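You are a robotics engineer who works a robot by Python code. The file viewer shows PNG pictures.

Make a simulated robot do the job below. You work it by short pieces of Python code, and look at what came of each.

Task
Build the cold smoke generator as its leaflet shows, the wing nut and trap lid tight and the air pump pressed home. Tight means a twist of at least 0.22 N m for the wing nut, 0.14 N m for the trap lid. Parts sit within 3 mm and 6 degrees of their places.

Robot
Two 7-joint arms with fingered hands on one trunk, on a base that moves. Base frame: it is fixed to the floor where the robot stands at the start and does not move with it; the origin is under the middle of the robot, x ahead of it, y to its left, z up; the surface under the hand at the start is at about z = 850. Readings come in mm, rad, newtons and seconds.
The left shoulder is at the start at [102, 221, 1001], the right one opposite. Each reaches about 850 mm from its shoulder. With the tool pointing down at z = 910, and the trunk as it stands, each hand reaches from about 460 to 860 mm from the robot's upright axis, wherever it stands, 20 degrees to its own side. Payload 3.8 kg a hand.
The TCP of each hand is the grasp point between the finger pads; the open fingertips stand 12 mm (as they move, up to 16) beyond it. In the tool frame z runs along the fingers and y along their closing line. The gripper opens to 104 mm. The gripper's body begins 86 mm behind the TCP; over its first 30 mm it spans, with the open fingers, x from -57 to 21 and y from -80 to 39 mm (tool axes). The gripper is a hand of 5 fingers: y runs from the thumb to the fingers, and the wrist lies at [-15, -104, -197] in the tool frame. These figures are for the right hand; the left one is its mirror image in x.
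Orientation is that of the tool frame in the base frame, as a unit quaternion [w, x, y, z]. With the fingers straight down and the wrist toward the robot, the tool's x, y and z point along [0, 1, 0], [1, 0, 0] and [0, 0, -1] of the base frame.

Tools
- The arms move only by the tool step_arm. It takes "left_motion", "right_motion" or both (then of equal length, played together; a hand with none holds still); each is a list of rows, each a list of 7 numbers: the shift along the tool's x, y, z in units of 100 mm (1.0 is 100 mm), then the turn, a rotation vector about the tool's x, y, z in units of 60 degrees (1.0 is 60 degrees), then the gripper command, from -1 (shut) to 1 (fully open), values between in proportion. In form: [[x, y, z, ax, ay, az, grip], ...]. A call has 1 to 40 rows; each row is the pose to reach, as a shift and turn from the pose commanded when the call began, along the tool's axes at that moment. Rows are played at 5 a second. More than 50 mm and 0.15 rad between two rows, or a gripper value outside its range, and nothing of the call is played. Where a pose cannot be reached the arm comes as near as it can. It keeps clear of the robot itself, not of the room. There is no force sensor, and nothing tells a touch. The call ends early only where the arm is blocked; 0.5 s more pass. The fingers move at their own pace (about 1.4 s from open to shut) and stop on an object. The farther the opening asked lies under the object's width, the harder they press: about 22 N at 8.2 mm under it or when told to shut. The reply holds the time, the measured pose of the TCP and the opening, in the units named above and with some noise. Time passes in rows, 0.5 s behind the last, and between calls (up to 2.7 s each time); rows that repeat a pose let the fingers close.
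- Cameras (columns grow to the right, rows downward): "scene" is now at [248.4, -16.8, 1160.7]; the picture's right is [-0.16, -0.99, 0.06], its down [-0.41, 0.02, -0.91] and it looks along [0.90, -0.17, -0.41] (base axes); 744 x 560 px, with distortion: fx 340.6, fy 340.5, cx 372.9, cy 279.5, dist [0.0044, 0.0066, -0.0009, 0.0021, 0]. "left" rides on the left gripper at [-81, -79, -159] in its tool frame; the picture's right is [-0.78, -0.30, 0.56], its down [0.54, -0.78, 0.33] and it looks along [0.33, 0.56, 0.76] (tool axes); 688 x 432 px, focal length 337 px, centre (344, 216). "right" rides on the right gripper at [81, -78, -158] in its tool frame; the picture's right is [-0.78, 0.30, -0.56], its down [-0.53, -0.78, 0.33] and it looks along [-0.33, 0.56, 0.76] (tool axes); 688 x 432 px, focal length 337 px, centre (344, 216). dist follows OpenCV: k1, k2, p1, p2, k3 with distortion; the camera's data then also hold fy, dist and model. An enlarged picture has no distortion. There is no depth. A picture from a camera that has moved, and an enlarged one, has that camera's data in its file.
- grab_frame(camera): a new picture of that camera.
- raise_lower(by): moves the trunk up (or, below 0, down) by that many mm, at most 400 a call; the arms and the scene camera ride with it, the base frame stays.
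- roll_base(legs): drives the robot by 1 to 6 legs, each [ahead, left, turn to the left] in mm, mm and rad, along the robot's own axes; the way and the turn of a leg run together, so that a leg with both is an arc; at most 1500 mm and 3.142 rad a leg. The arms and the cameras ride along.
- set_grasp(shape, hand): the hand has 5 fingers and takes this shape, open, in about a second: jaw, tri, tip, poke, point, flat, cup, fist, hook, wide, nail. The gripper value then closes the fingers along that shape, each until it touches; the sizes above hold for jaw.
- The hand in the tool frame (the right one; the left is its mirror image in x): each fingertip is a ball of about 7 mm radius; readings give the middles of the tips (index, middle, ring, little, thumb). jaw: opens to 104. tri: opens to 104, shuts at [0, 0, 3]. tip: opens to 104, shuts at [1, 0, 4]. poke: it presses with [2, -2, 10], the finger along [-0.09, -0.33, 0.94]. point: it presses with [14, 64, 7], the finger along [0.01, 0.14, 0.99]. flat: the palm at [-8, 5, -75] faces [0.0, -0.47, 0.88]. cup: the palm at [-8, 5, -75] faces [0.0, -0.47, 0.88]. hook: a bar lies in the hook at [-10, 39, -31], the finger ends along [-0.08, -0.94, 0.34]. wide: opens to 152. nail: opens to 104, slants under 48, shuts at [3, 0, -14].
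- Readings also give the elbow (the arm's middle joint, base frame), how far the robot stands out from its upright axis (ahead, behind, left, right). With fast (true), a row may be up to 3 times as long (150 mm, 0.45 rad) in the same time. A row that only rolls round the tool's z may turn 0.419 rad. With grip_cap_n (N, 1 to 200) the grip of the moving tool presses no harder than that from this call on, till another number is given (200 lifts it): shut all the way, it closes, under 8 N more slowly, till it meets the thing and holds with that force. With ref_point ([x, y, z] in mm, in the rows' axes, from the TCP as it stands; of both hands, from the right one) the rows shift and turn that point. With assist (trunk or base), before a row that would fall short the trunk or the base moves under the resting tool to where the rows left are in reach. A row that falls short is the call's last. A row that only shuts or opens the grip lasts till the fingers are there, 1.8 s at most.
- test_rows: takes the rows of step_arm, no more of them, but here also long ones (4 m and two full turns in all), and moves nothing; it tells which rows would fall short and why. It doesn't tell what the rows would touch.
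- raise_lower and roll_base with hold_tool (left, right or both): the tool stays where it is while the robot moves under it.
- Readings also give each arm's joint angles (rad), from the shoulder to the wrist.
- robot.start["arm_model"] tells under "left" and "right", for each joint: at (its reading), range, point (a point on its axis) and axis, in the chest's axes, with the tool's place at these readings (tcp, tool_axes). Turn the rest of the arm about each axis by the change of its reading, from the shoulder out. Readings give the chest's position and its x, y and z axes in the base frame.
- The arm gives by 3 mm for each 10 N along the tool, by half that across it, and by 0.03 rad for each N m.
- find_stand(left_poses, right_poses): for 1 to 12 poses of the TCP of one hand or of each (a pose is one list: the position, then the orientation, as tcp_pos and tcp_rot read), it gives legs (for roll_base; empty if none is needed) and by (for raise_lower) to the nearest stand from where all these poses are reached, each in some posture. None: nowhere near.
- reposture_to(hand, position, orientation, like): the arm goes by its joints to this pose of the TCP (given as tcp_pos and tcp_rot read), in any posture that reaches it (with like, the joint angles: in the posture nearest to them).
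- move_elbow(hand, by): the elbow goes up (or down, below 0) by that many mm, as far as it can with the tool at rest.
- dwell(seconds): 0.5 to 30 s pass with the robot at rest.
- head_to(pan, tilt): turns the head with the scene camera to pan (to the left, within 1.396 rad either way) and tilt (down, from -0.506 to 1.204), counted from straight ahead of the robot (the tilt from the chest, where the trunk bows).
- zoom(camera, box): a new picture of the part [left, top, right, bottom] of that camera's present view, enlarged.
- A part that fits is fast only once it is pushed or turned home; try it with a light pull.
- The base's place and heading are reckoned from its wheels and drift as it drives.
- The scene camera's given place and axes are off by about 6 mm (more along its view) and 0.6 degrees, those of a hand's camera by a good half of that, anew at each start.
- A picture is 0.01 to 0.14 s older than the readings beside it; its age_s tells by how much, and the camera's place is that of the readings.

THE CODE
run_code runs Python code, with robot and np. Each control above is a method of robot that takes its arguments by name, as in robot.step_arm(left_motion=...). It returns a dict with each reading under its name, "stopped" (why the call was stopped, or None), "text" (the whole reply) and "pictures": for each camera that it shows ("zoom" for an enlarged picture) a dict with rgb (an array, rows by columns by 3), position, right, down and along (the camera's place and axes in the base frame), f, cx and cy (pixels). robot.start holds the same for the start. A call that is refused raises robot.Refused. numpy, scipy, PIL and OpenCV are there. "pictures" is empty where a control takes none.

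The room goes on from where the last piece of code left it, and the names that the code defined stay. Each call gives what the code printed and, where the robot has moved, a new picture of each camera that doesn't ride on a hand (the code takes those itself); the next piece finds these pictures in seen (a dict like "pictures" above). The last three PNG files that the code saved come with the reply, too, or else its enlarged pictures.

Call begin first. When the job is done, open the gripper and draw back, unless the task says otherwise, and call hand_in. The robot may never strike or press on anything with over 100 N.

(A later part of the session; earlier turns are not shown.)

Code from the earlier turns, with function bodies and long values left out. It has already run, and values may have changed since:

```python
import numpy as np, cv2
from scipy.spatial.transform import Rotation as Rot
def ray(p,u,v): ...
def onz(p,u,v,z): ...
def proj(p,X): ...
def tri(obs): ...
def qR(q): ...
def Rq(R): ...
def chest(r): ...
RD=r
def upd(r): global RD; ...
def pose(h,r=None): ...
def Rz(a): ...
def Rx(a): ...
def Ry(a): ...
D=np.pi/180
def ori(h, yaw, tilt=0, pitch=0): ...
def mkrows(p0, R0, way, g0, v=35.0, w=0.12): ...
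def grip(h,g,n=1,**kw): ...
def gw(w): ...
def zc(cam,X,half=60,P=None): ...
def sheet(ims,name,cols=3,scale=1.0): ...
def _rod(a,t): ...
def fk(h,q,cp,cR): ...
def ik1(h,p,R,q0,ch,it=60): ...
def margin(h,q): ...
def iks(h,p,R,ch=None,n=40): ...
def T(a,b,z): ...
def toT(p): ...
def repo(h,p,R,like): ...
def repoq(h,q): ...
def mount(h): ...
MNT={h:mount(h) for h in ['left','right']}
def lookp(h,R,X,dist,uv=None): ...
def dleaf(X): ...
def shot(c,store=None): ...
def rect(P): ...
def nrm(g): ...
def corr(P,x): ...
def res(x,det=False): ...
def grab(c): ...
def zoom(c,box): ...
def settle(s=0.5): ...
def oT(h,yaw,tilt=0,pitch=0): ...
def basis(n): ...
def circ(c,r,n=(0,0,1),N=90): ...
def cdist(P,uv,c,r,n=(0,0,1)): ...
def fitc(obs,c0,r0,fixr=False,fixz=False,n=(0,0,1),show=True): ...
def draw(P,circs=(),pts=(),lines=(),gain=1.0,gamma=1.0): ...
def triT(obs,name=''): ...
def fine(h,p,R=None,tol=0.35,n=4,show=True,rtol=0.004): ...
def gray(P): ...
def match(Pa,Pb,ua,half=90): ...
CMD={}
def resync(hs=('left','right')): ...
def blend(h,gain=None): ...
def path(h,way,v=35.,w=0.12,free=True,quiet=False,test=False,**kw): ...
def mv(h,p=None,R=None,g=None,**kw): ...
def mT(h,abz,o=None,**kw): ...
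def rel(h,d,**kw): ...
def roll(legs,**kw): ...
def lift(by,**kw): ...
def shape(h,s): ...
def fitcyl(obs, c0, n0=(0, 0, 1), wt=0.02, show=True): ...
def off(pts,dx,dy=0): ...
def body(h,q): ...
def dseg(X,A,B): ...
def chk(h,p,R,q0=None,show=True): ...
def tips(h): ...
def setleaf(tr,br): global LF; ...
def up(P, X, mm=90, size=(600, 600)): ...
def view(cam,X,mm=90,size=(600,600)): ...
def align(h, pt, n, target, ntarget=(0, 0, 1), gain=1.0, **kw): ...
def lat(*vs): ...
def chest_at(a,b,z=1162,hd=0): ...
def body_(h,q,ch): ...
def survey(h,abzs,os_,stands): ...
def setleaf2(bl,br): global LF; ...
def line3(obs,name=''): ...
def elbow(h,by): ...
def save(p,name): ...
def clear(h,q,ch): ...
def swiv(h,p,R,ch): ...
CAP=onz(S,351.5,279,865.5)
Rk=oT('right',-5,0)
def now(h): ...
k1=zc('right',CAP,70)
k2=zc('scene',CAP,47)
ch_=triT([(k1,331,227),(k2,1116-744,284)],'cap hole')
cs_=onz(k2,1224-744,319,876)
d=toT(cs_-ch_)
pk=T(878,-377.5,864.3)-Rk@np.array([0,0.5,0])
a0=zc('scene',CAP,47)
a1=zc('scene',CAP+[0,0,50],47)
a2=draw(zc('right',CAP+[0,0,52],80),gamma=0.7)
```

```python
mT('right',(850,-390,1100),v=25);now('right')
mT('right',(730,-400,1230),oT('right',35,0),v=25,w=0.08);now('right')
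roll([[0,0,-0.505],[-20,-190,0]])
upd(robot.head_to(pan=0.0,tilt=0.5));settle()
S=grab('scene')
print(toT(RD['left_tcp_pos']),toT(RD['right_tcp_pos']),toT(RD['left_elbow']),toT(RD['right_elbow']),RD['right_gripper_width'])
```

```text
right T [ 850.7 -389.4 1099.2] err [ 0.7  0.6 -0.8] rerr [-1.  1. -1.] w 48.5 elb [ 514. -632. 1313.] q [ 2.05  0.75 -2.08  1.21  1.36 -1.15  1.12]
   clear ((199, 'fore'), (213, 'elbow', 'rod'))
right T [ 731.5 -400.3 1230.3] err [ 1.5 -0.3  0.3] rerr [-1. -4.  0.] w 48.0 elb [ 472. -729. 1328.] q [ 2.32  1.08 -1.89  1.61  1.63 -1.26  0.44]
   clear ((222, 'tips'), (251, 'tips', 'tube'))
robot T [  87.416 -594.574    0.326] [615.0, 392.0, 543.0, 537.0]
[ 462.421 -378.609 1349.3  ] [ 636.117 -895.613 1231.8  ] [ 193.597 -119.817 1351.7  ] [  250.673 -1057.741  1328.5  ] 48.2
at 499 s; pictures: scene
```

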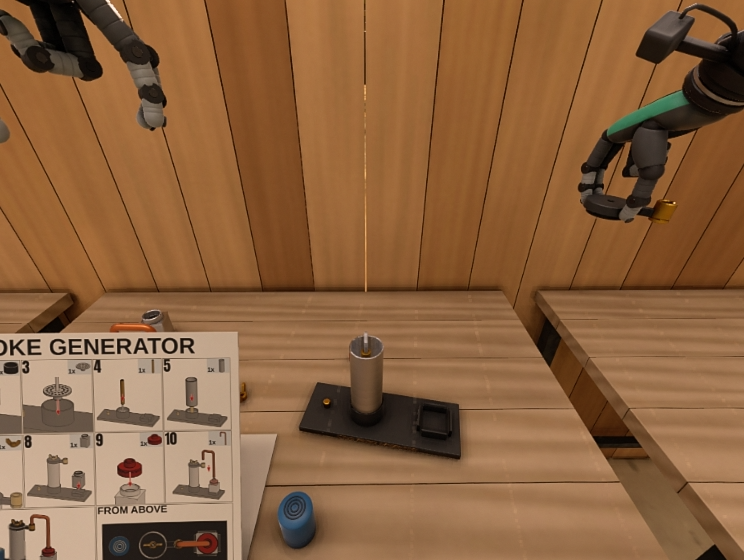

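```python
rt=onz(S,366.5,334,1049.3);ROD=toT(rt)[:2];print(ROD)
tr=toT(onz(S,238,332,1127));print(tr);setleaf(tr,[358,tr[1]-5,853])
OBST={'tube':((*ROD,862),(*ROD,1019),28),'rod':((*ROD,862),(*ROD,1049),3)}
for o in [(-50,35,0),(-40,55,0),(-30,65,0),(-25,75,0)]:
    R=oT('left',*o);p=lookp('left',R,T(*ROD,1050),330,(518,190));print(o,toT(p).round(),toT(p+R@MNT['left'][0]).round());chk('left',p,R)
chk('right',T(*ROD,1075),oT('right',23,0));
```

```text
[ 581.499 -577.746]
[ 493.333 -433.817 1127.   ]
(-50, 35, 0) [ 678. -423. 1100.] [ 647. -347. 1277.]
ik True [ 1.78  0.5  -1.9   0.65  2.71 -1.41 -0.64] m 0.15 elb [ 378. -253. 1262.] wr [ 707. -262. 1253.] leaf (88, 'fore') {'tube': (152, 'tips'), 'rod': (166, 'tips')}
(-40, 55, 0) [ 654. -403. 1038.] [ 648. -289. 1195.]
ik True [ 1.55  0.63 -1.78  0.7   2.84 -1.39 -0.55] m 0.02 elb [ 361. -220. 1204.] wr [ 684. -206. 1139.] leaf (11, 'fore') {'tube': (141, 'tips'), 'rod': (165, 'tips')}
(-30, 65, 0) [ 620. -398. 1007.] [ 608. -264. 1147.]
ik True [ 1.36  0.89 -1.6   1.05  2.85 -1.16 -0.46] m 0.01 elb [ 309. -162. 1174.] wr [ 623. -185. 1077.] leaf (-17, 'fore') {'tube': (136, 'tips'), 'rod': (161, 'tips')}
(-25, 75, 0) [ 600. -404.  977.] [ 585. -251. 1096.]
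ik True [ 1.06  0.92 -1.32  1.12  2.85 -1.12 -0.44] m 0.01 elb [ 281. -155. 1129.] wr [ 588. -184. 1014.] leaf (-21, 'fore') {'tube': (126, 'tips'), 'rod': (151, 'tips')}
ik True [ 2.1   0.5  -1.96  1.86  1.34 -0.95  1.1 ] m 0.61 elb [ 362. -927. 1342.] wr [ 491. -632. 1272.] leaf (117, 'cam') {'tube': (35, 'tips'), 'rod': (41, 'tips')}
at 499 s; pictures: none, as the robot has not moved
```

```python
R=oT('left',-35,40);p=lookp('left',R,T(*ROD,1050),330,(518,190));print(toT(p));chk('left',p,R)
mv('left',p+[0,0,180],R);mv('left',p,R,v=20);now('left')
Rk=oT('right',23,0)
mT('right',(*ROD,1150),Rk,v=25,w=0.08)
mT('right',(*ROD,1049+20+14),Rk,v=15);settle()
X=T(*ROD,1065)
V1=view('scene',X+T(0,-20,0),130,(800,600));V2=view('left',X,130,(600,600));V3=zc('right',X+[0,0,20],80)
sheet([draw(V1,gamma=0.7),draw(V2,gamma=0.7),draw(V3,gamma=0.7)],'z0.png',2)
```

```text
[ 637.025 -400.178 1085.134]
ik True [ 1.88  0.89 -1.99  1.24  2.69 -1.05 -0.4 ] m 0.17 elb [ 311. -160. 1271.] wr [ 631. -227. 1227.] leaf (77, 'fore') {'tube': (149, 'tips'), 'rod': (166, 'tips')}
left T [ 638.7 -397.4 1266.2] err [1.6 2.8 1.1] rerr [-3. -5. -0.] w 75.8 elb [ 317. -180. 1319.] q [ 2.03  0.8  -1.72  1.04  2.54 -1.37 -0.11]
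left T [ 637.8 -400.3 1086.5] err [ 0.8 -0.1  1.4] rerr [-2. -2. -1.] w 75.8 elb [ 310. -156. 1242.] q [ 1.67  0.92 -1.66  1.23  2.47 -1.1  -0.3 ]
   clear ((67, 'fore'), (152, 'tips', 'tube'))
right T [ 581.2 -575.  1149.8] err [-0.3  2.7 -0.2] rerr [-1. -4.  1.] w 48.1 elb [ 352. -926. 1364.] q [ 2.17  0.5  -1.84  1.8   1.5  -1.07  0.98]
right T [ 581.7 -575.1 1083.5] err [0.2 2.7 0.5] rerr [-1. -4.  1.] w 48.2 elb [ 362. -928. 1346.] q [ 2.1   0.5  -1.94  1.85  1.35 -0.97  1.09]
at 510 s; pictures: scene, z0.png
```

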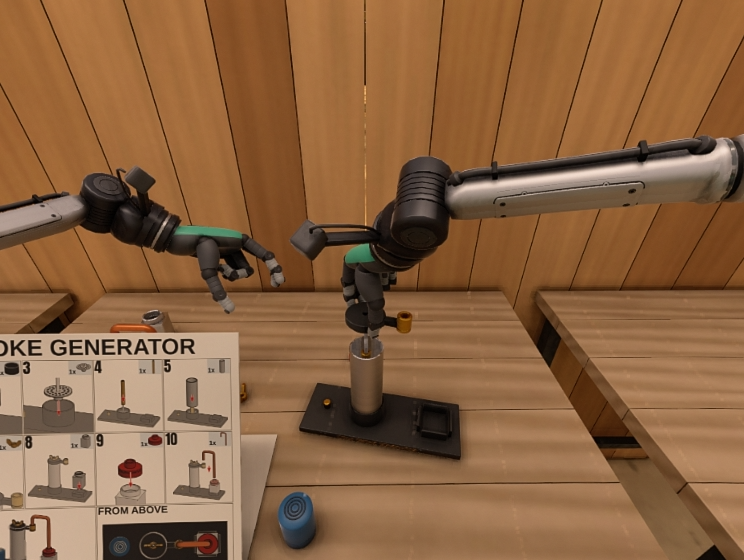

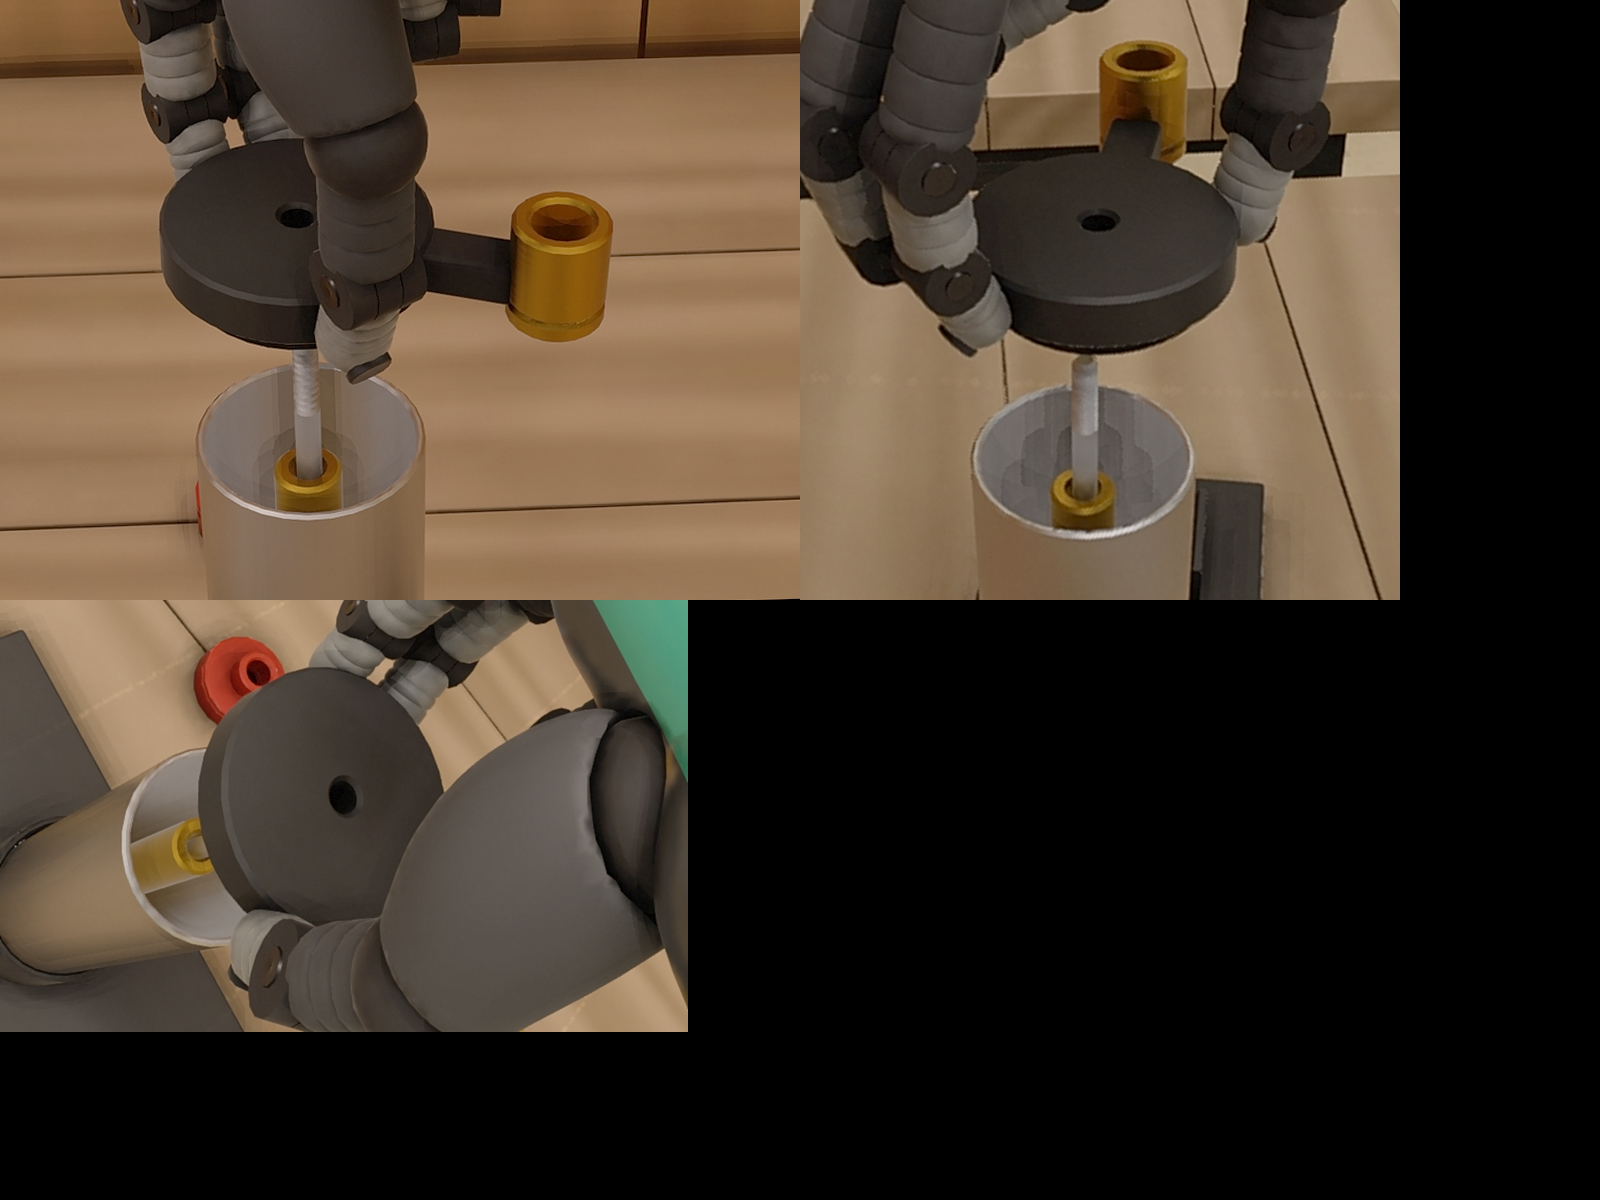

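```python
hc=triT([(V1,294,214),(V2,301,220)],'hole');sc=triT([(V1,562,217),(V2,343,60)],'socket')
d=toT(sc-hc);print('arm',d,np.hypot(*d[:2]),np.arctan2(d[1],d[0])/D)
c,n=fitcyl([(V1,-1,28.8,[(161,222),(260,140),(200,160),(433,215),(215,289),(300,305)]),(V2,-1,28.8,[(437,232),(300,305),(400,176),(385,281),(230,165)]),(V1,0,0,[(294,214)]),(V2,0,0,[(301,220)])],hc)
ra,rn=line3([(V1,(306,355),(310,475)),(V2,(284,362),(285,490))],'rod');print(toT(ra(1049)))
tcn,_=fitc([(V1,[(197,440),(425,440),(310,521),(310,364)]),(V2,[(173,460),(395,462),(284,540),(284,384)])],T(*ROD,1018.5),26,fixr=True)
sheet([draw(V1,[(c-n,28.8,n),(c-12*n,28.8,n)],gamma=0.7),draw(V2,[(c-n,28.8,n),(c-12*n,28.8,n)],gamma=0.7)],'z0.png',2)
h1=zc('scene',T(570,-640,862),70);save(draw(h1,gamma=0.6),'z1.png')
```

```text
hole [ 581.83 -575.17 1088.05] [0.63 0.63]
socket [ 568.41 -630.08 1096.18] [0.82 0.82]
arm [-13.422 -54.913   8.136] 56.530026360395624 -103.73523371594592
cyl T [ 582.37 -575.58 1087.94] tilt deg (a,b) [ 0.5  -1.79] rms 0.54
rod tilt deg [-0.02 -0.06]
[ 585.125 -576.899 1049.   ]
circle T [ 585.44 -577.14 1020.09] dia 52.00 rms 0.39
at 510 s; pictures: z0.png, z1.png
```

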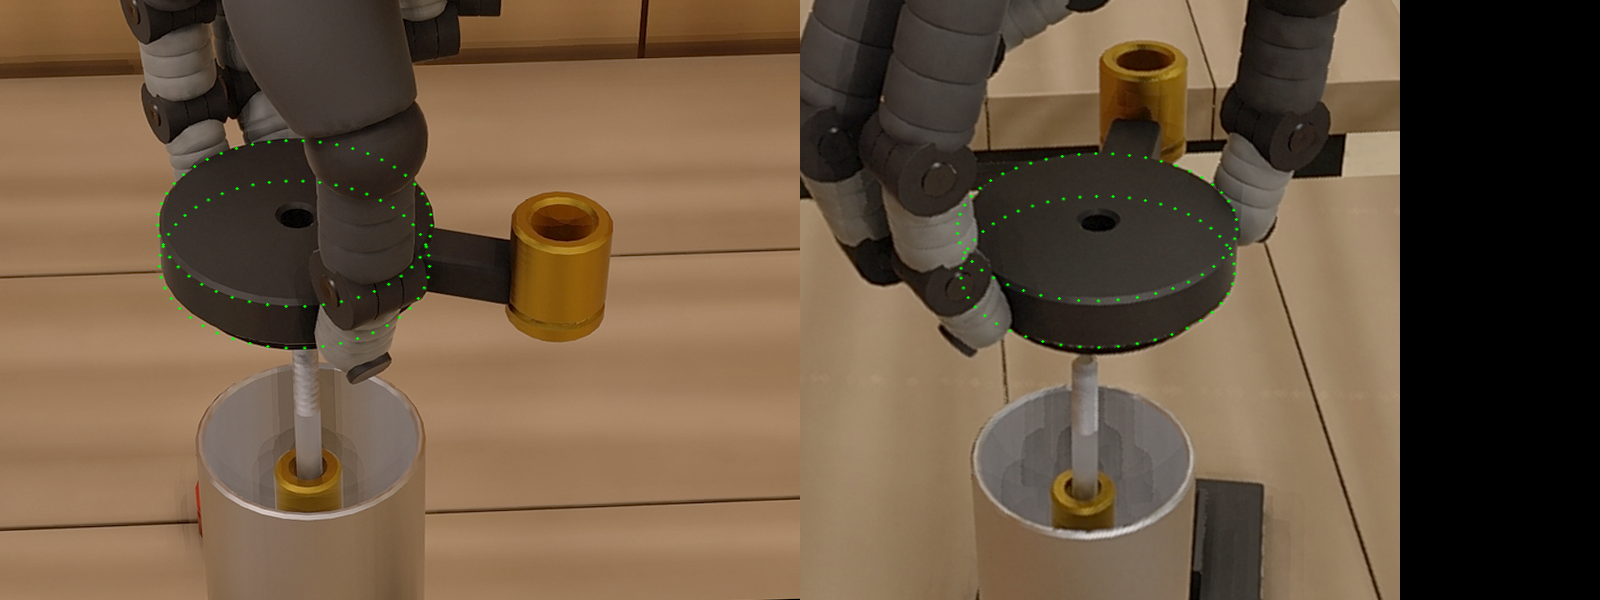

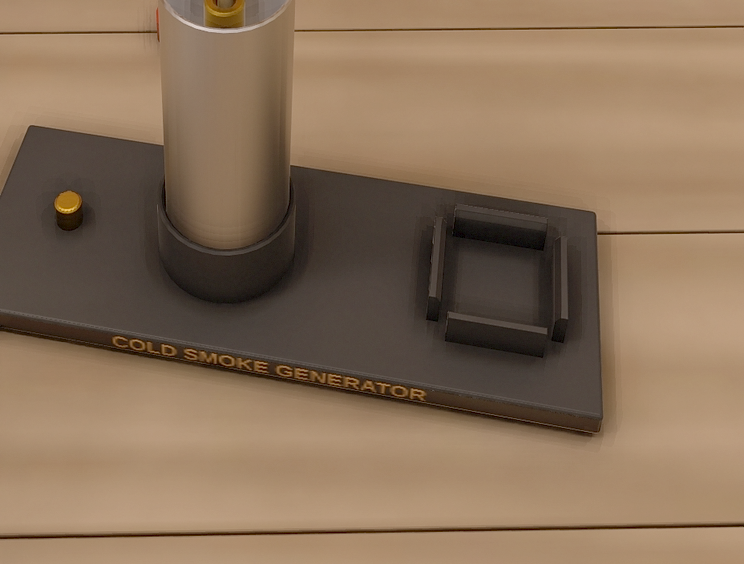

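```python
e=toT(onz(h1,596,212,862)-onz(h1,28,126,862));a1=np.arctan2(e[1],e[0])/D
e=toT(onz(h1,601,417,862)-onz(h1,0,312,862));a2=np.arctan2(e[1],e[0])/D;print(a1,a2);PD=(a1+a2)/2
def align(h,pt,n,target,ntarget=(0,0,1),gain=1.0,yaw=0,**kw):
    p,R,_=CMD[h];ax=np.cross(n,ntarget);s=np.linalg.norm(ax)
    dR=Rz(yaw*D)@(Rot.from_rotvec(ax/s*np.arcsin(s)*gain).as_matrix() if s>1e-9 else np.eye(3))
    return mv(h,np.array(target)+dR@(p-pt),dR@R,**kw)
align('right',hc-16*n,n,ra(1050.5)+[0,0,4],yaw=PD+103.7,v=6,w=0.02)
X=T(*ROD,1050)
V1=view('scene',X+T(0,-20,0),110,(800,600));V2=view('left',X,110,(600,600))
sheet([draw(V1,gamma=0.7),draw(V2,gamma=0.7)],'z0.png',2)
```

```text
-99.86159972888629 -99.9747621087775
right T [ 584.7 -577.9 1067.5] err [-0.3  0.9  1.8] rerr [ 3.  2. -4.] w 48.1 elb [ 368. -927. 1336.] q [ 2.06  0.5  -1.95  1.85  1.32 -0.93  1.03]
at 511 s; pictures: scene, z0.png
```

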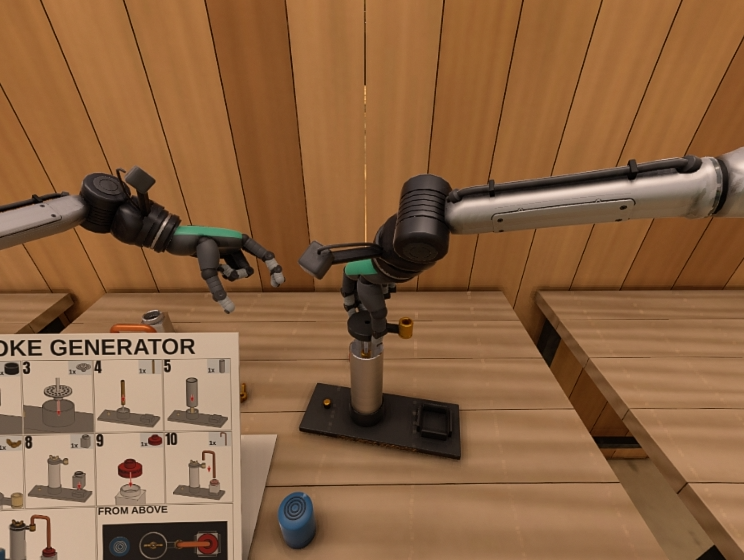

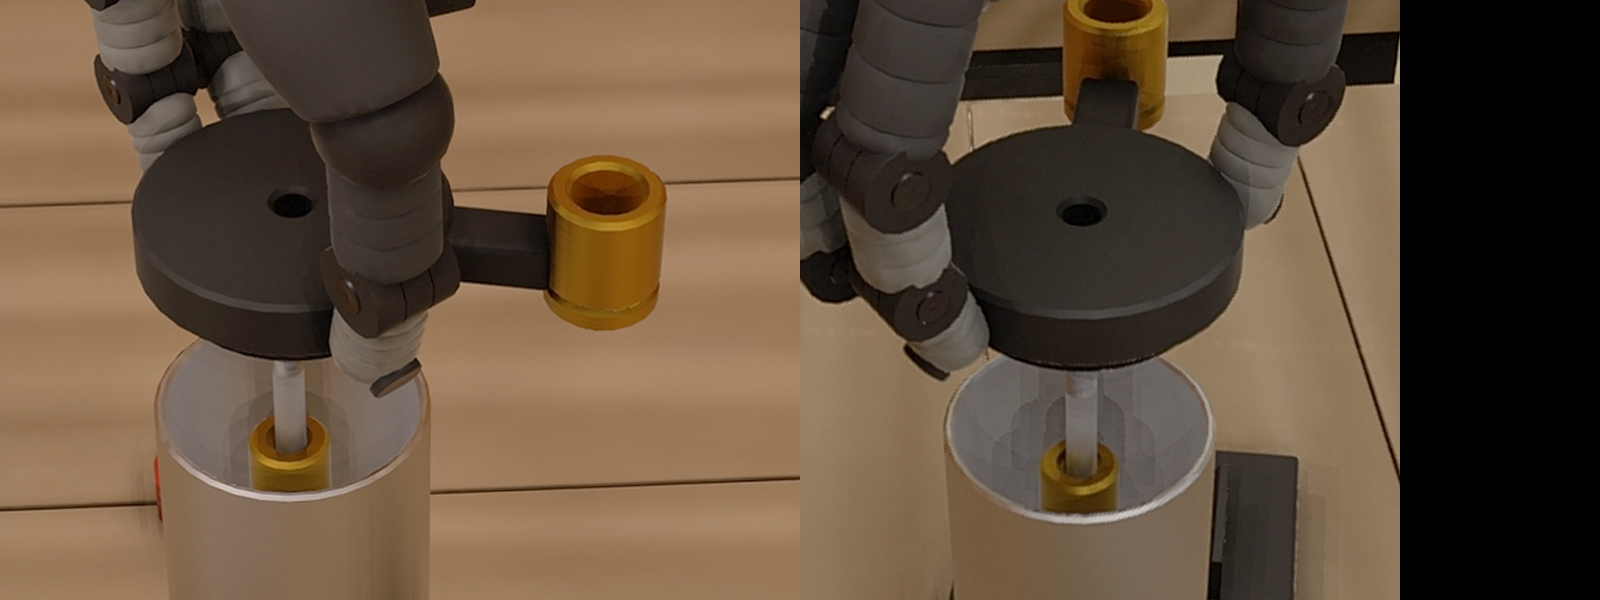

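```python
hc=triT([(V1,291,203),(V2,281,211)],'hole');sc=triT([(V1,607,187),(V2,315,6)],'socket')
d=toT(sc-hc);print('arm',d,np.arctan2(d[1],d[0])/D)
ra,rn=line3([(V1,(288.5,370),(291,440)),(V2,(281,380),(281,465))],'rod');e=toT(ra(1050)-hc);print(toT(ra(1050)),e)
e=toT(ra(1035)-hc);print(e)
rel('right',(e[0]*0.9,e[1]*0.9,-2),free=False)
V1=view('scene',X+T(0,-20,0),110,(800,600));V2=view('left',X,110,(600,600))
sheet([draw(V1,lines=[(ra(1035)+[0,0,45],ra(1035)-[0,0,20])],gamma=0.7),draw(V2,lines=[(ra(1035)+[0,0,45],ra(1035)-[0,0,20])],gamma=0.7)],'z0.png',2)
```

```text
hole [ 584.99 -578.16 1070.21] [0.27 0.27]
socket [ 575.12 -633.49 1080.15] [0.59 0.59]
arm [ -9.869 -55.336   9.945] -100.11216407788142
rod tilt deg [-0.38 -0.01]
[ 585.045 -576.777 1050.   ] [  0.057   1.378 -20.21 ]
[  0.156   1.382 -35.21 ]
right T [ 585.1 -576.6 1064.2] err [0.  0.7 0.1] rerr [ 2.  1. -3.] w 48.1 elb [ 366. -927. 1337.] q [ 2.06  0.49 -1.95  1.84  1.32 -0.93  1.03]
at 512 s; pictures: scene, z0.png
```

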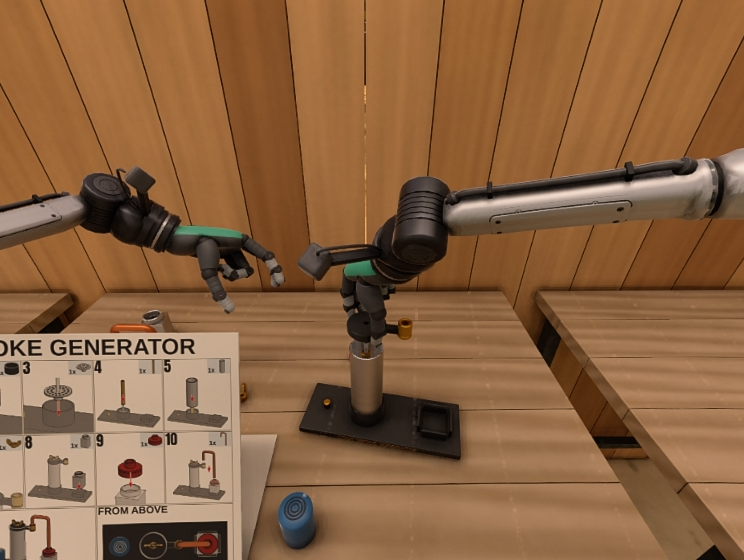

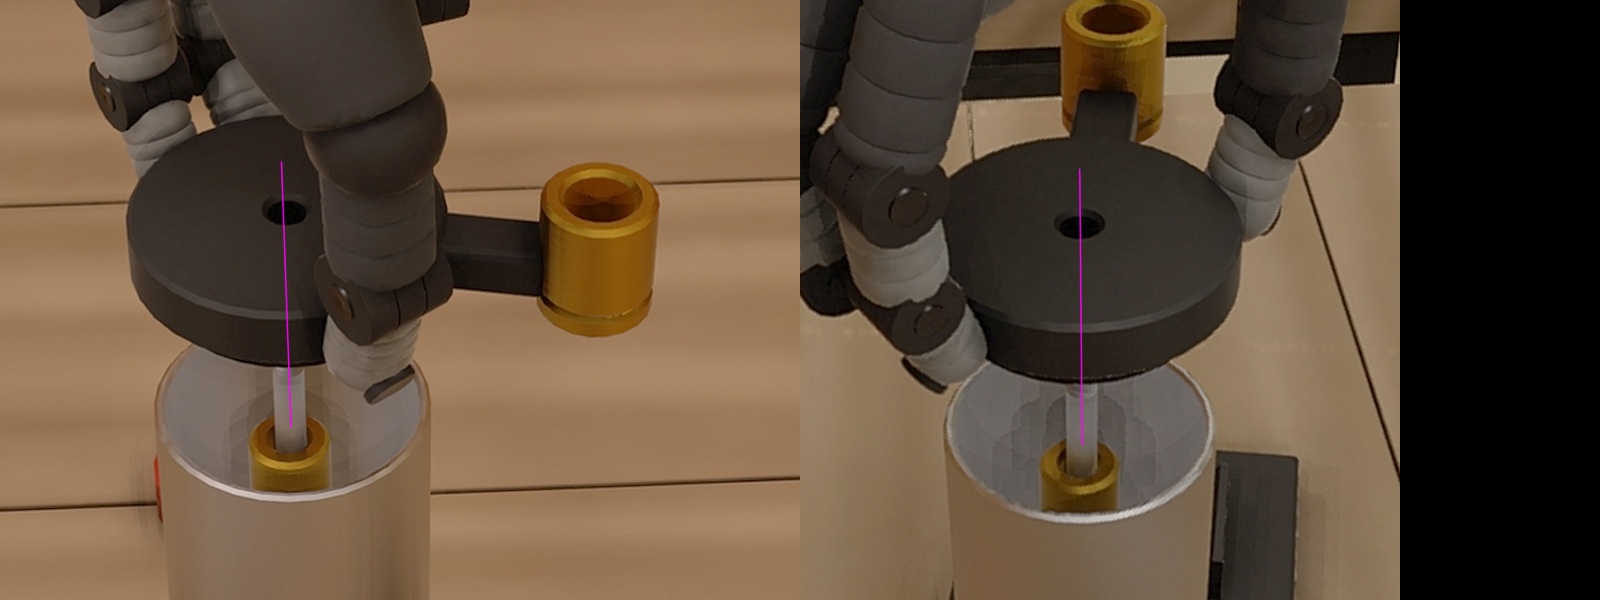

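```python
ims=[]
rel('right',(-0.1,0.1,-10),v=2,free=False)
X=T(*ROD,1040)
ims+=[view('scene',X+T(0,-20,0),110,(600,450)),view('left',X,110,(450,450))]
print(RD['right_fingertips'])
sheet([draw(x,gamma=0.7) for x in ims],'z0.png',2)
hz=toT(pose('right')[0]-CMD['right'][0])[2]
if hz<2.5:
    rel('right',(0,0,-18),v=2.5,free=False)
    ims+=[view('scene',X+T(0,-20,0),110,(600,450)),view('left',X,110,(450,450))]
sheet([draw(x,gamma=0.7) for x in ims],'z0.png',2)
```

```text
right T [ 585.6 -576.8 1055.4] err [0.6 0.4 1.3] rerr [-0.  1. -3.] w 48.9 elb [ 369. -924. 1331.] q [ 2.04  0.49 -1.96  1.85  1.29 -0.92  1.05]
[[9.4, 32.1, 4.1], [-8.7, 31.8, 4.3], [-24.8, -4.7, -65.5], [-36.6, -4.9, -70.4], [0.1, -33.3, 3.6]]
right T [ 583.9 -575.9 1037. ] err [-1.1  1.3  0.9] rerr [ 2.  1. -3.] w 48.9 elb [ 375. -923. 1328.] q [ 2.02  0.48 -2.    1.85  1.24 -0.89  1.09]
at 515 s; pictures: scene, z0.png
```

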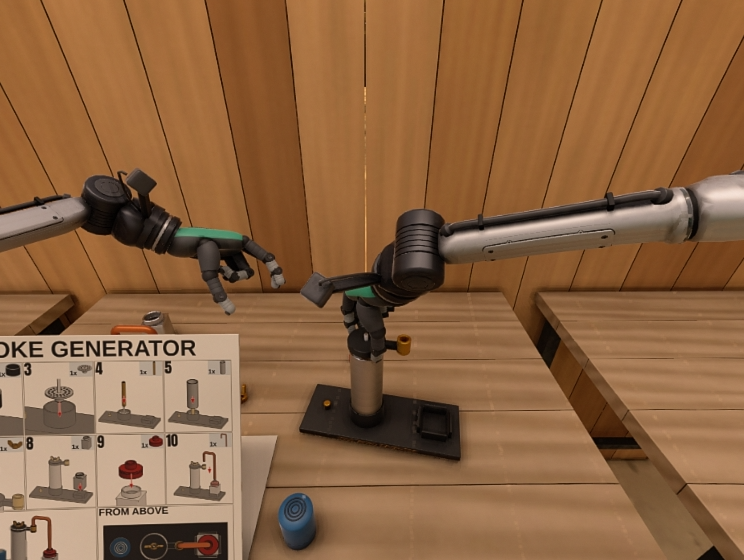

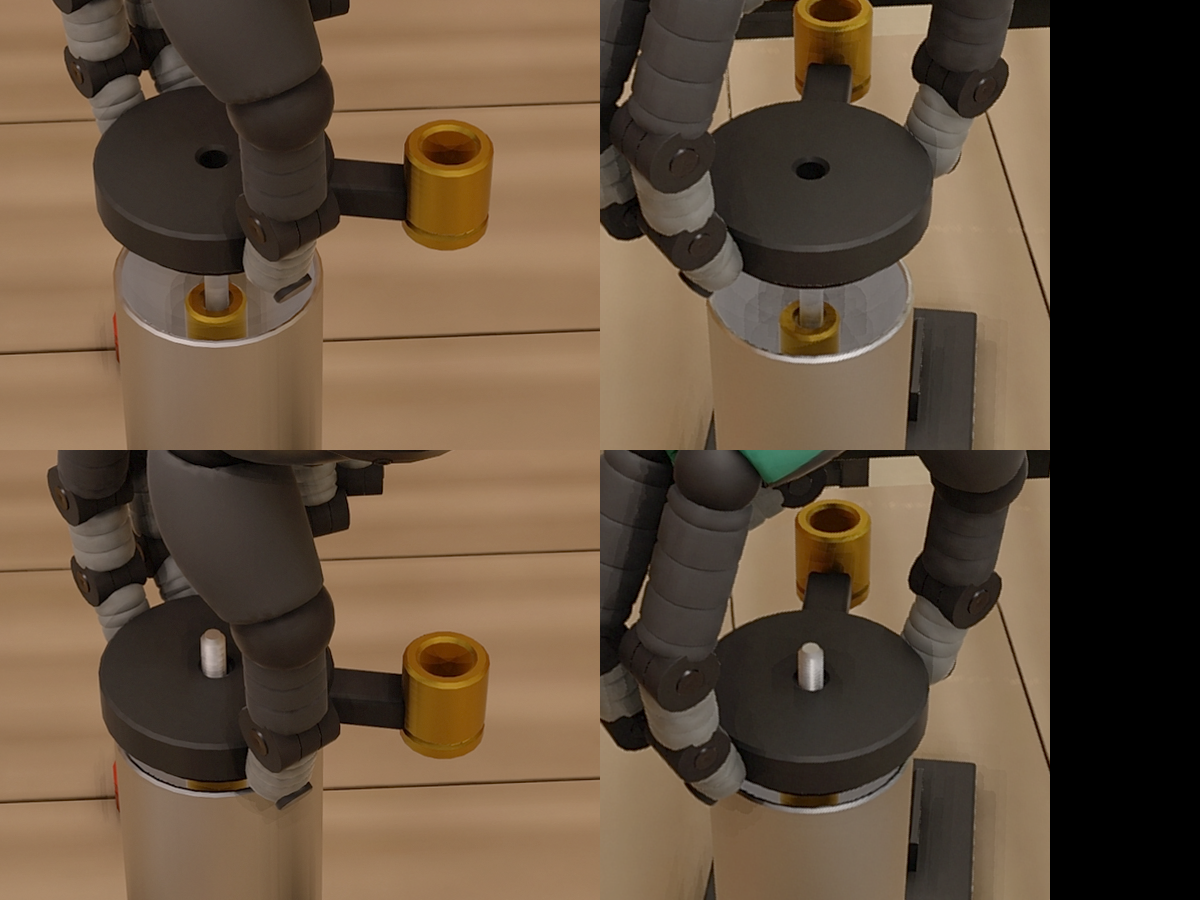

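```python
rel('right',(0,-0.5,-6),v=1.5,free=False)
X=T(*ROD,1030)
ims=[view('scene',X+T(0,-20,0),100,(600,450)),view('left',X,100,(450,450))]
rel('right',(0,0,-4),v=1,free=False)
ims+=[view('scene',X+T(0,-20,0),100,(600,450)),view('left',X,100,(450,450))]
sheet([draw(x,gamma=0.7) for x in ims],'z0.png',2)
```

```text
right T [ 584.2 -576.3 1031.9] err [-0.8  1.4  1.8] rerr [ 2.  1. -3.] w 48.9 elb [ 372. -921. 1326.] q [ 2.01  0.48 -2.    1.85  1.23 -0.89  1.09]
right T [ 584.8 -576.1 1028.6] err [-0.2  1.6  2.5] rerr [ 4. -0. -3.] w 48.9 elb [ 373. -919. 1323.] q [ 2.    0.48 -2.    1.84  1.22 -0.88  1.1 ]
at 518 s; pictures: scene, z0.png
```

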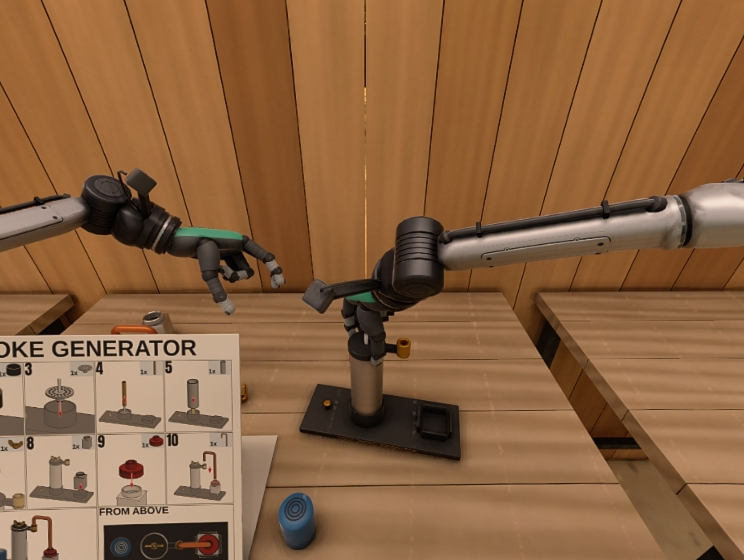

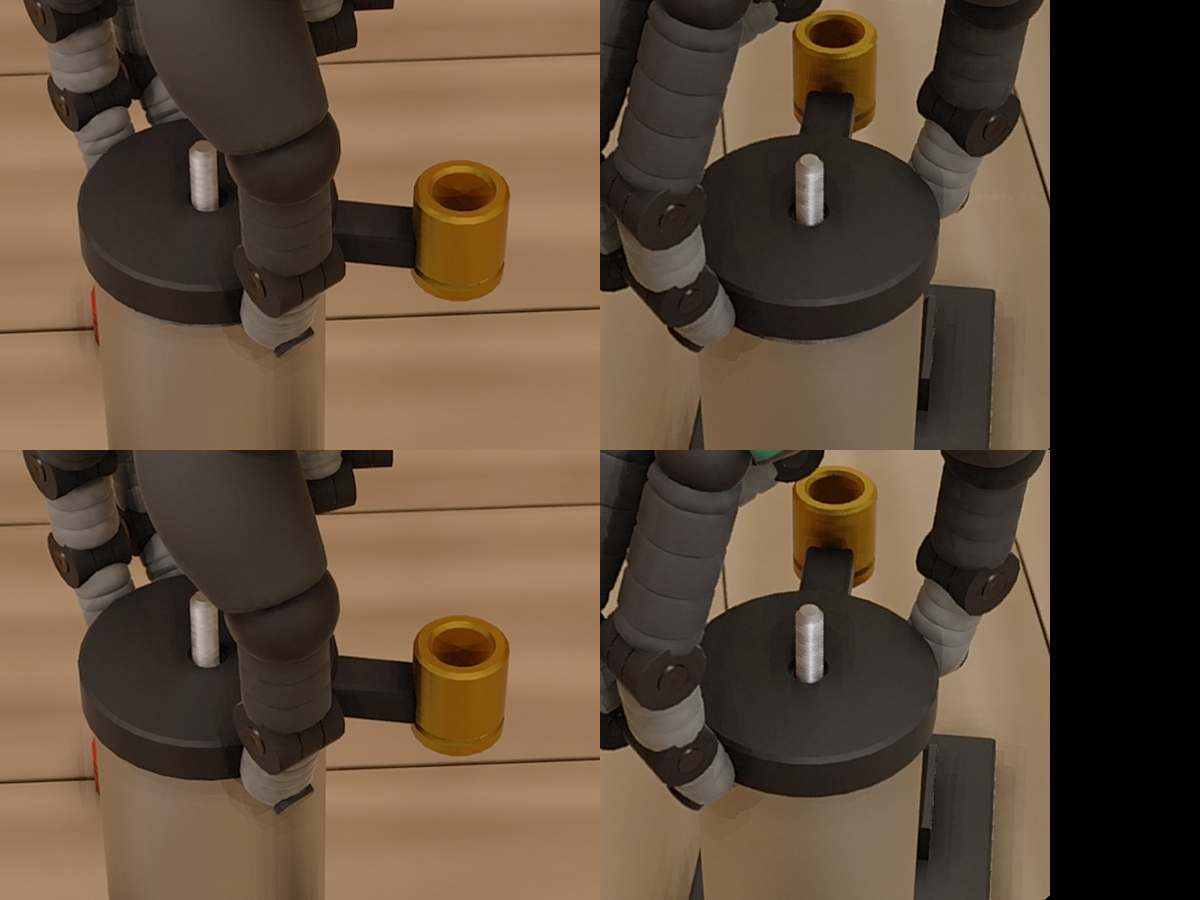

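```python
rel('right',(0,0,1.5),free=False)
grip('right',gw(80))
rel('right',(0,0,70),v=12)
X=T(*ROD,1030)
V1=view('scene',X+T(0,-20,0),100,(800,600));V2=view('left',X,100,(600,600))
mT('right',(590,-780,1130),(20,30));
R=oT('right',50,85);p=lookp('right',R,T(*ROD,1025),300,(170,190));print(toT(p));chk('right',p,R)
R=oT('right',20,85);p=lookp('right',R,T(*ROD,1025),330,(170,190));print(toT(p));chk('right',p,R)
sheet([draw(V1,gamma=0.7),draw(V2,gamma=0.7)],'z0.png',2)
```

```text
right T [ 584.7 -576.4 1028.7] err [-0.3  1.3  1.1] rerr [ 4. -0. -3.] w 48.9 elb [ 373. -919. 1323.] q [ 2.    0.48 -2.    1.85  1.22 -0.88  1.1 ]
right w 80.2 [[8.4, 46.6, 3.9], [-9.1, 46.9, 4.1], [-24.9, -6.7, -55.4], [-35.7, -8.3, -62.1], [0.4, -47.9, 2.9]] [737.1, -366.5, 1028.7]
right T [ 585.2 -577.  1098.1] err [0.2 0.7 0.5] rerr [ 2.  1. -3.] w 80.2 elb [ 361. -926. 1348.] q [ 2.1   0.5  -1.92  1.83  1.4  -0.97  0.98]
right T [ 591.8 -782.1 1128.5] err [ 1.8 -2.1 -1.5] rerr [ 5. -5.  5.] w 80.4 elb [  243. -1076.  1265.] q [ 1.91  1.22 -1.75  1.79  2.02 -0.88  0.29]
[ 644.974 -691.826  924.135]
ik False [ 1.13  0.36 -1.41  0.44  2.84 -1.64 -0.49] m 0.02 elb [ 367. -890. 1106.] wr [ 664. -892.  965.] leaf (269, 'tips') {'tube': (36, 'tips'), 'rod': (61, 'tips')}
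[ 577.146 -738.188  923.621]
ik True [ 0.68  0.83 -1.03  1.16  2.85 -1.03 -0.5 ] m 0.01 elb [  256. -1012.  1072.] wr [ 547. -960.  926.] leaf (332, 'tips') {'tube': (110, 'tips'), 'rod': (135, 'tips')}
at 523 s; pictures: scene, z0.png
```

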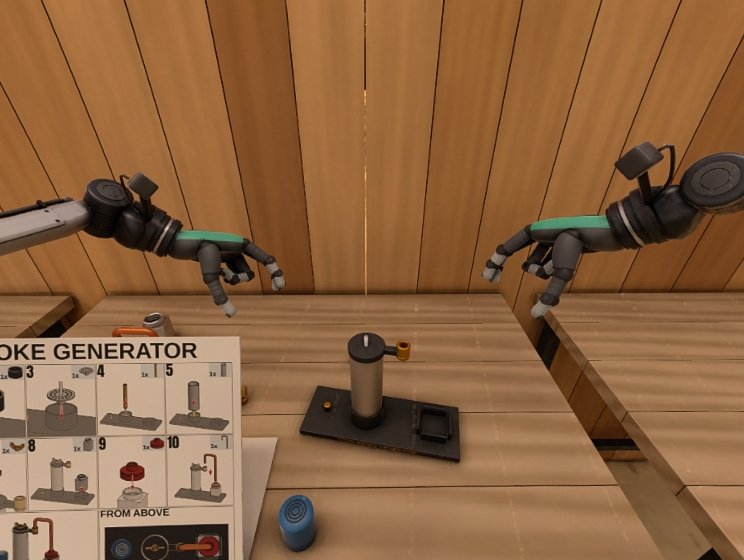

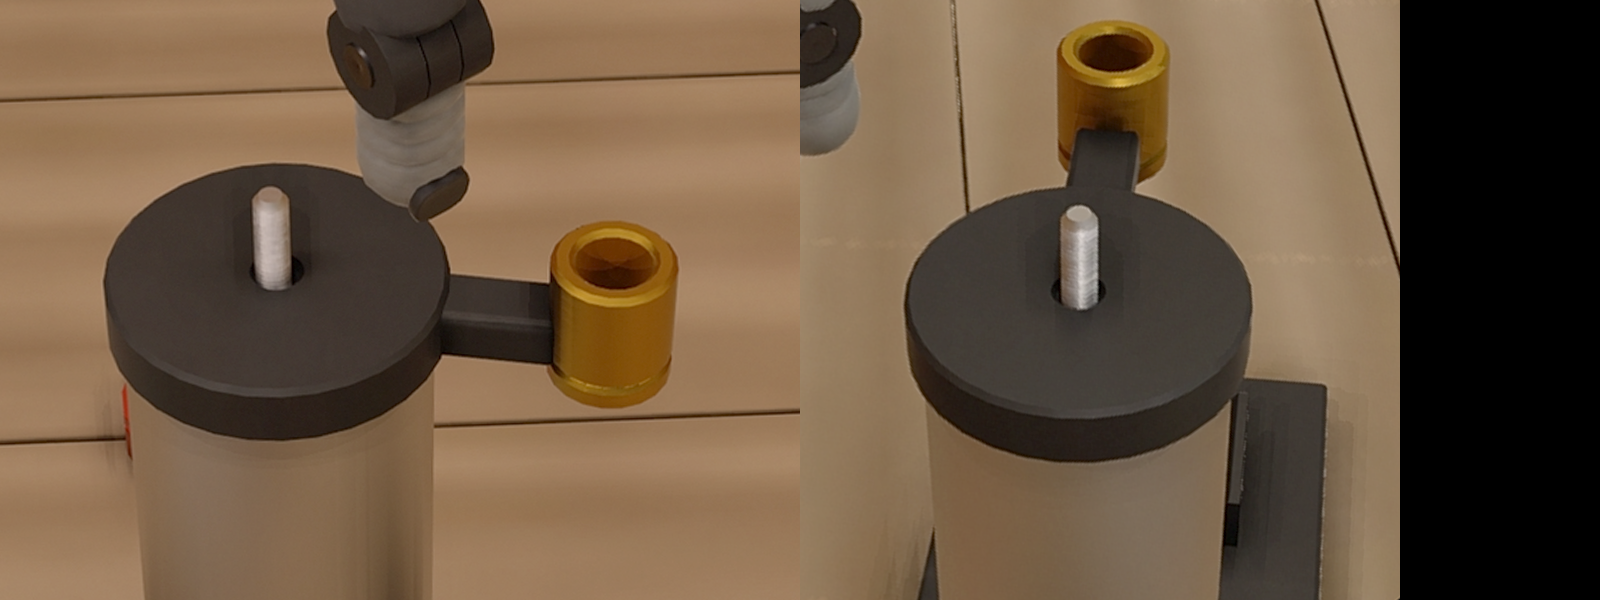

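```python
hc=triT([(V1,277,272),(V2,278,291)],'hole');sc=triT([(V1,614,258),(V2,314,48)],'socket');rt=triT([(V1,270,194),(V2,279,213)],'rod tip')
d=toT(sc-hc);print('arm',d,np.arctan2(d[1],d[0])/D)
R=oT('right',10,75);p=T(540,-780,935);chk('right',p,R)
mv('right',p+[0,0,80],R);mv('right',p,R,v=15);settle()
V3=view('right',T(*ROD,1025),90);print(toT(V3['position']))
save(draw(V3,gamma=0.7),'z0.png')
```

```text
hole [ 585.36 -577.18 1033.  ] [0.29 0.29]
socket [ 575.54 -632.22 1043.53] [0.32 0.32]
rod tip [ 585.18 -576.44 1050.23] [0.4 0.4]
arm [ -9.821 -55.048  10.524] -100.11538277257758
ik True [ 0.4   1.14 -0.82  1.59  2.84 -0.71 -0.53] m 0.02 elb [  184. -1071.  1111.] wr [ 471. -990.  972.] leaf (352, 'tips') {'tube': (154, 'tips'), 'rod': (179, 'tips')}
right T [ 540.5 -779.6 1017.9] err [0.5 0.4 2.9] rerr [-2.  3. -3.] w 80.4 elb [  178. -1092.  1161.] q [ 0.5   1.31 -0.82  1.78  2.88 -0.64 -0.38]
right T [ 539.1 -780.6  934.1] err [-0.9 -0.6 -0.9] rerr [-2.  3. -3.] w 80.4 elb [  163. -1051.  1077.] q [ 0.18  1.   -0.48  1.59  2.52 -0.78 -0.33]
[ 485.474 -925.421 1055.96 ]
at 528 s; pictures: scene, z0.png
```

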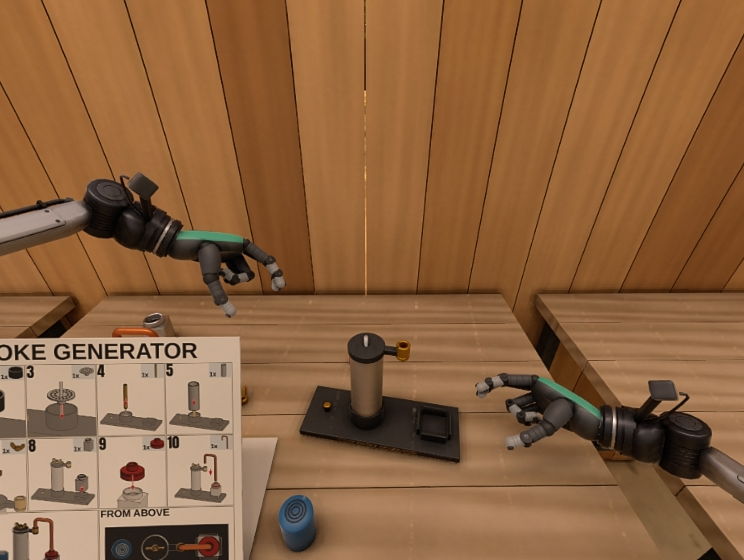

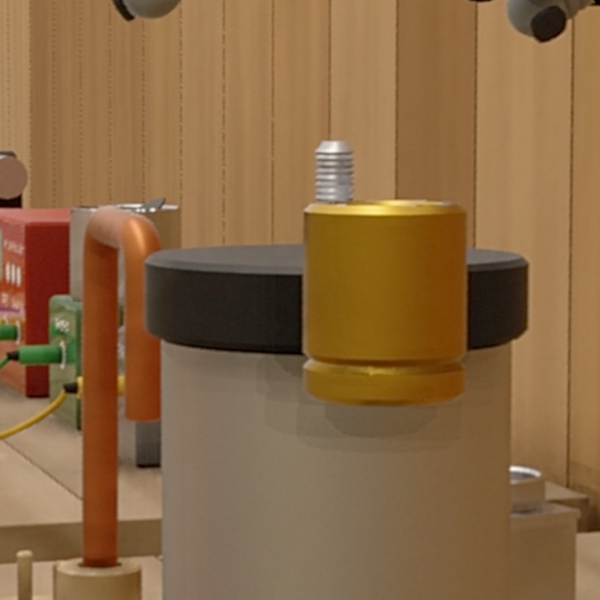

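```python
mv('right',CMD['right'][0]+[0,0,150]);mT('right',(600,-780,1170),(30,25))
NUT=T(625,-348,860)
R=oT('left',-40,10);p=T(690,-290,1075);chk('left',p,R)
mv('left',p+[0,0,50],R,v=25);mv('left',p,R);now('left');settle()
n1=zc('left',NUT,36);n2=zc('scene',NUT,47);n3=zc('right',NUT,36)
sheet([n1,n2,n3],'z0.png',2)
```

```text
right T [ 540.4 -781.3 1087.2] err [ 0.6 -1.1  2.4] rerr [-7.  2. -3.] w 80.4 elb [  155. -1088.  1138.] q [ 0.16  1.23 -0.24  1.88  2.47 -0.72  0.07]
right T [ 598.8 -779.  1171.1] err [-1.2  1.   1.1] rerr [-1.  3. -0.] w 80.4 elb [  299. -1035.  1180.] q [ 1.2   0.93 -0.68  1.64  1.66 -1.43  0.23]
ik True [ 1.78  0.89 -1.74  1.07  2.18 -1.11 -0.6 ] m 0.68 elb [ 313. -161. 1264.] wr [ 641. -185. 1267.] leaf (97, 'fore') {'tube': (260, 'tips'), 'rod': (281, 'tips')}
left T [ 690.  -291.7 1123.7] err [ 0.  -1.7 -1.3] rerr [ 1.  8. -1.] w 75.8 elb [ 315. -167. 1282.] q [ 1.82  0.87 -1.68  1.03  2.14 -1.2  -0.55]
left T [ 688.6 -290.6 1074.8] err [-1.4 -0.6 -0.2] rerr [-0. -0. -0.] w 75.8 elb [ 308. -161. 1261.] q [ 1.72  0.9  -1.66  1.08  2.12 -1.11 -0.59]
   clear ((97, 'fore'), (263, 'tips', 'tube'))
at 534 s; pictures: scene, z0.png
```

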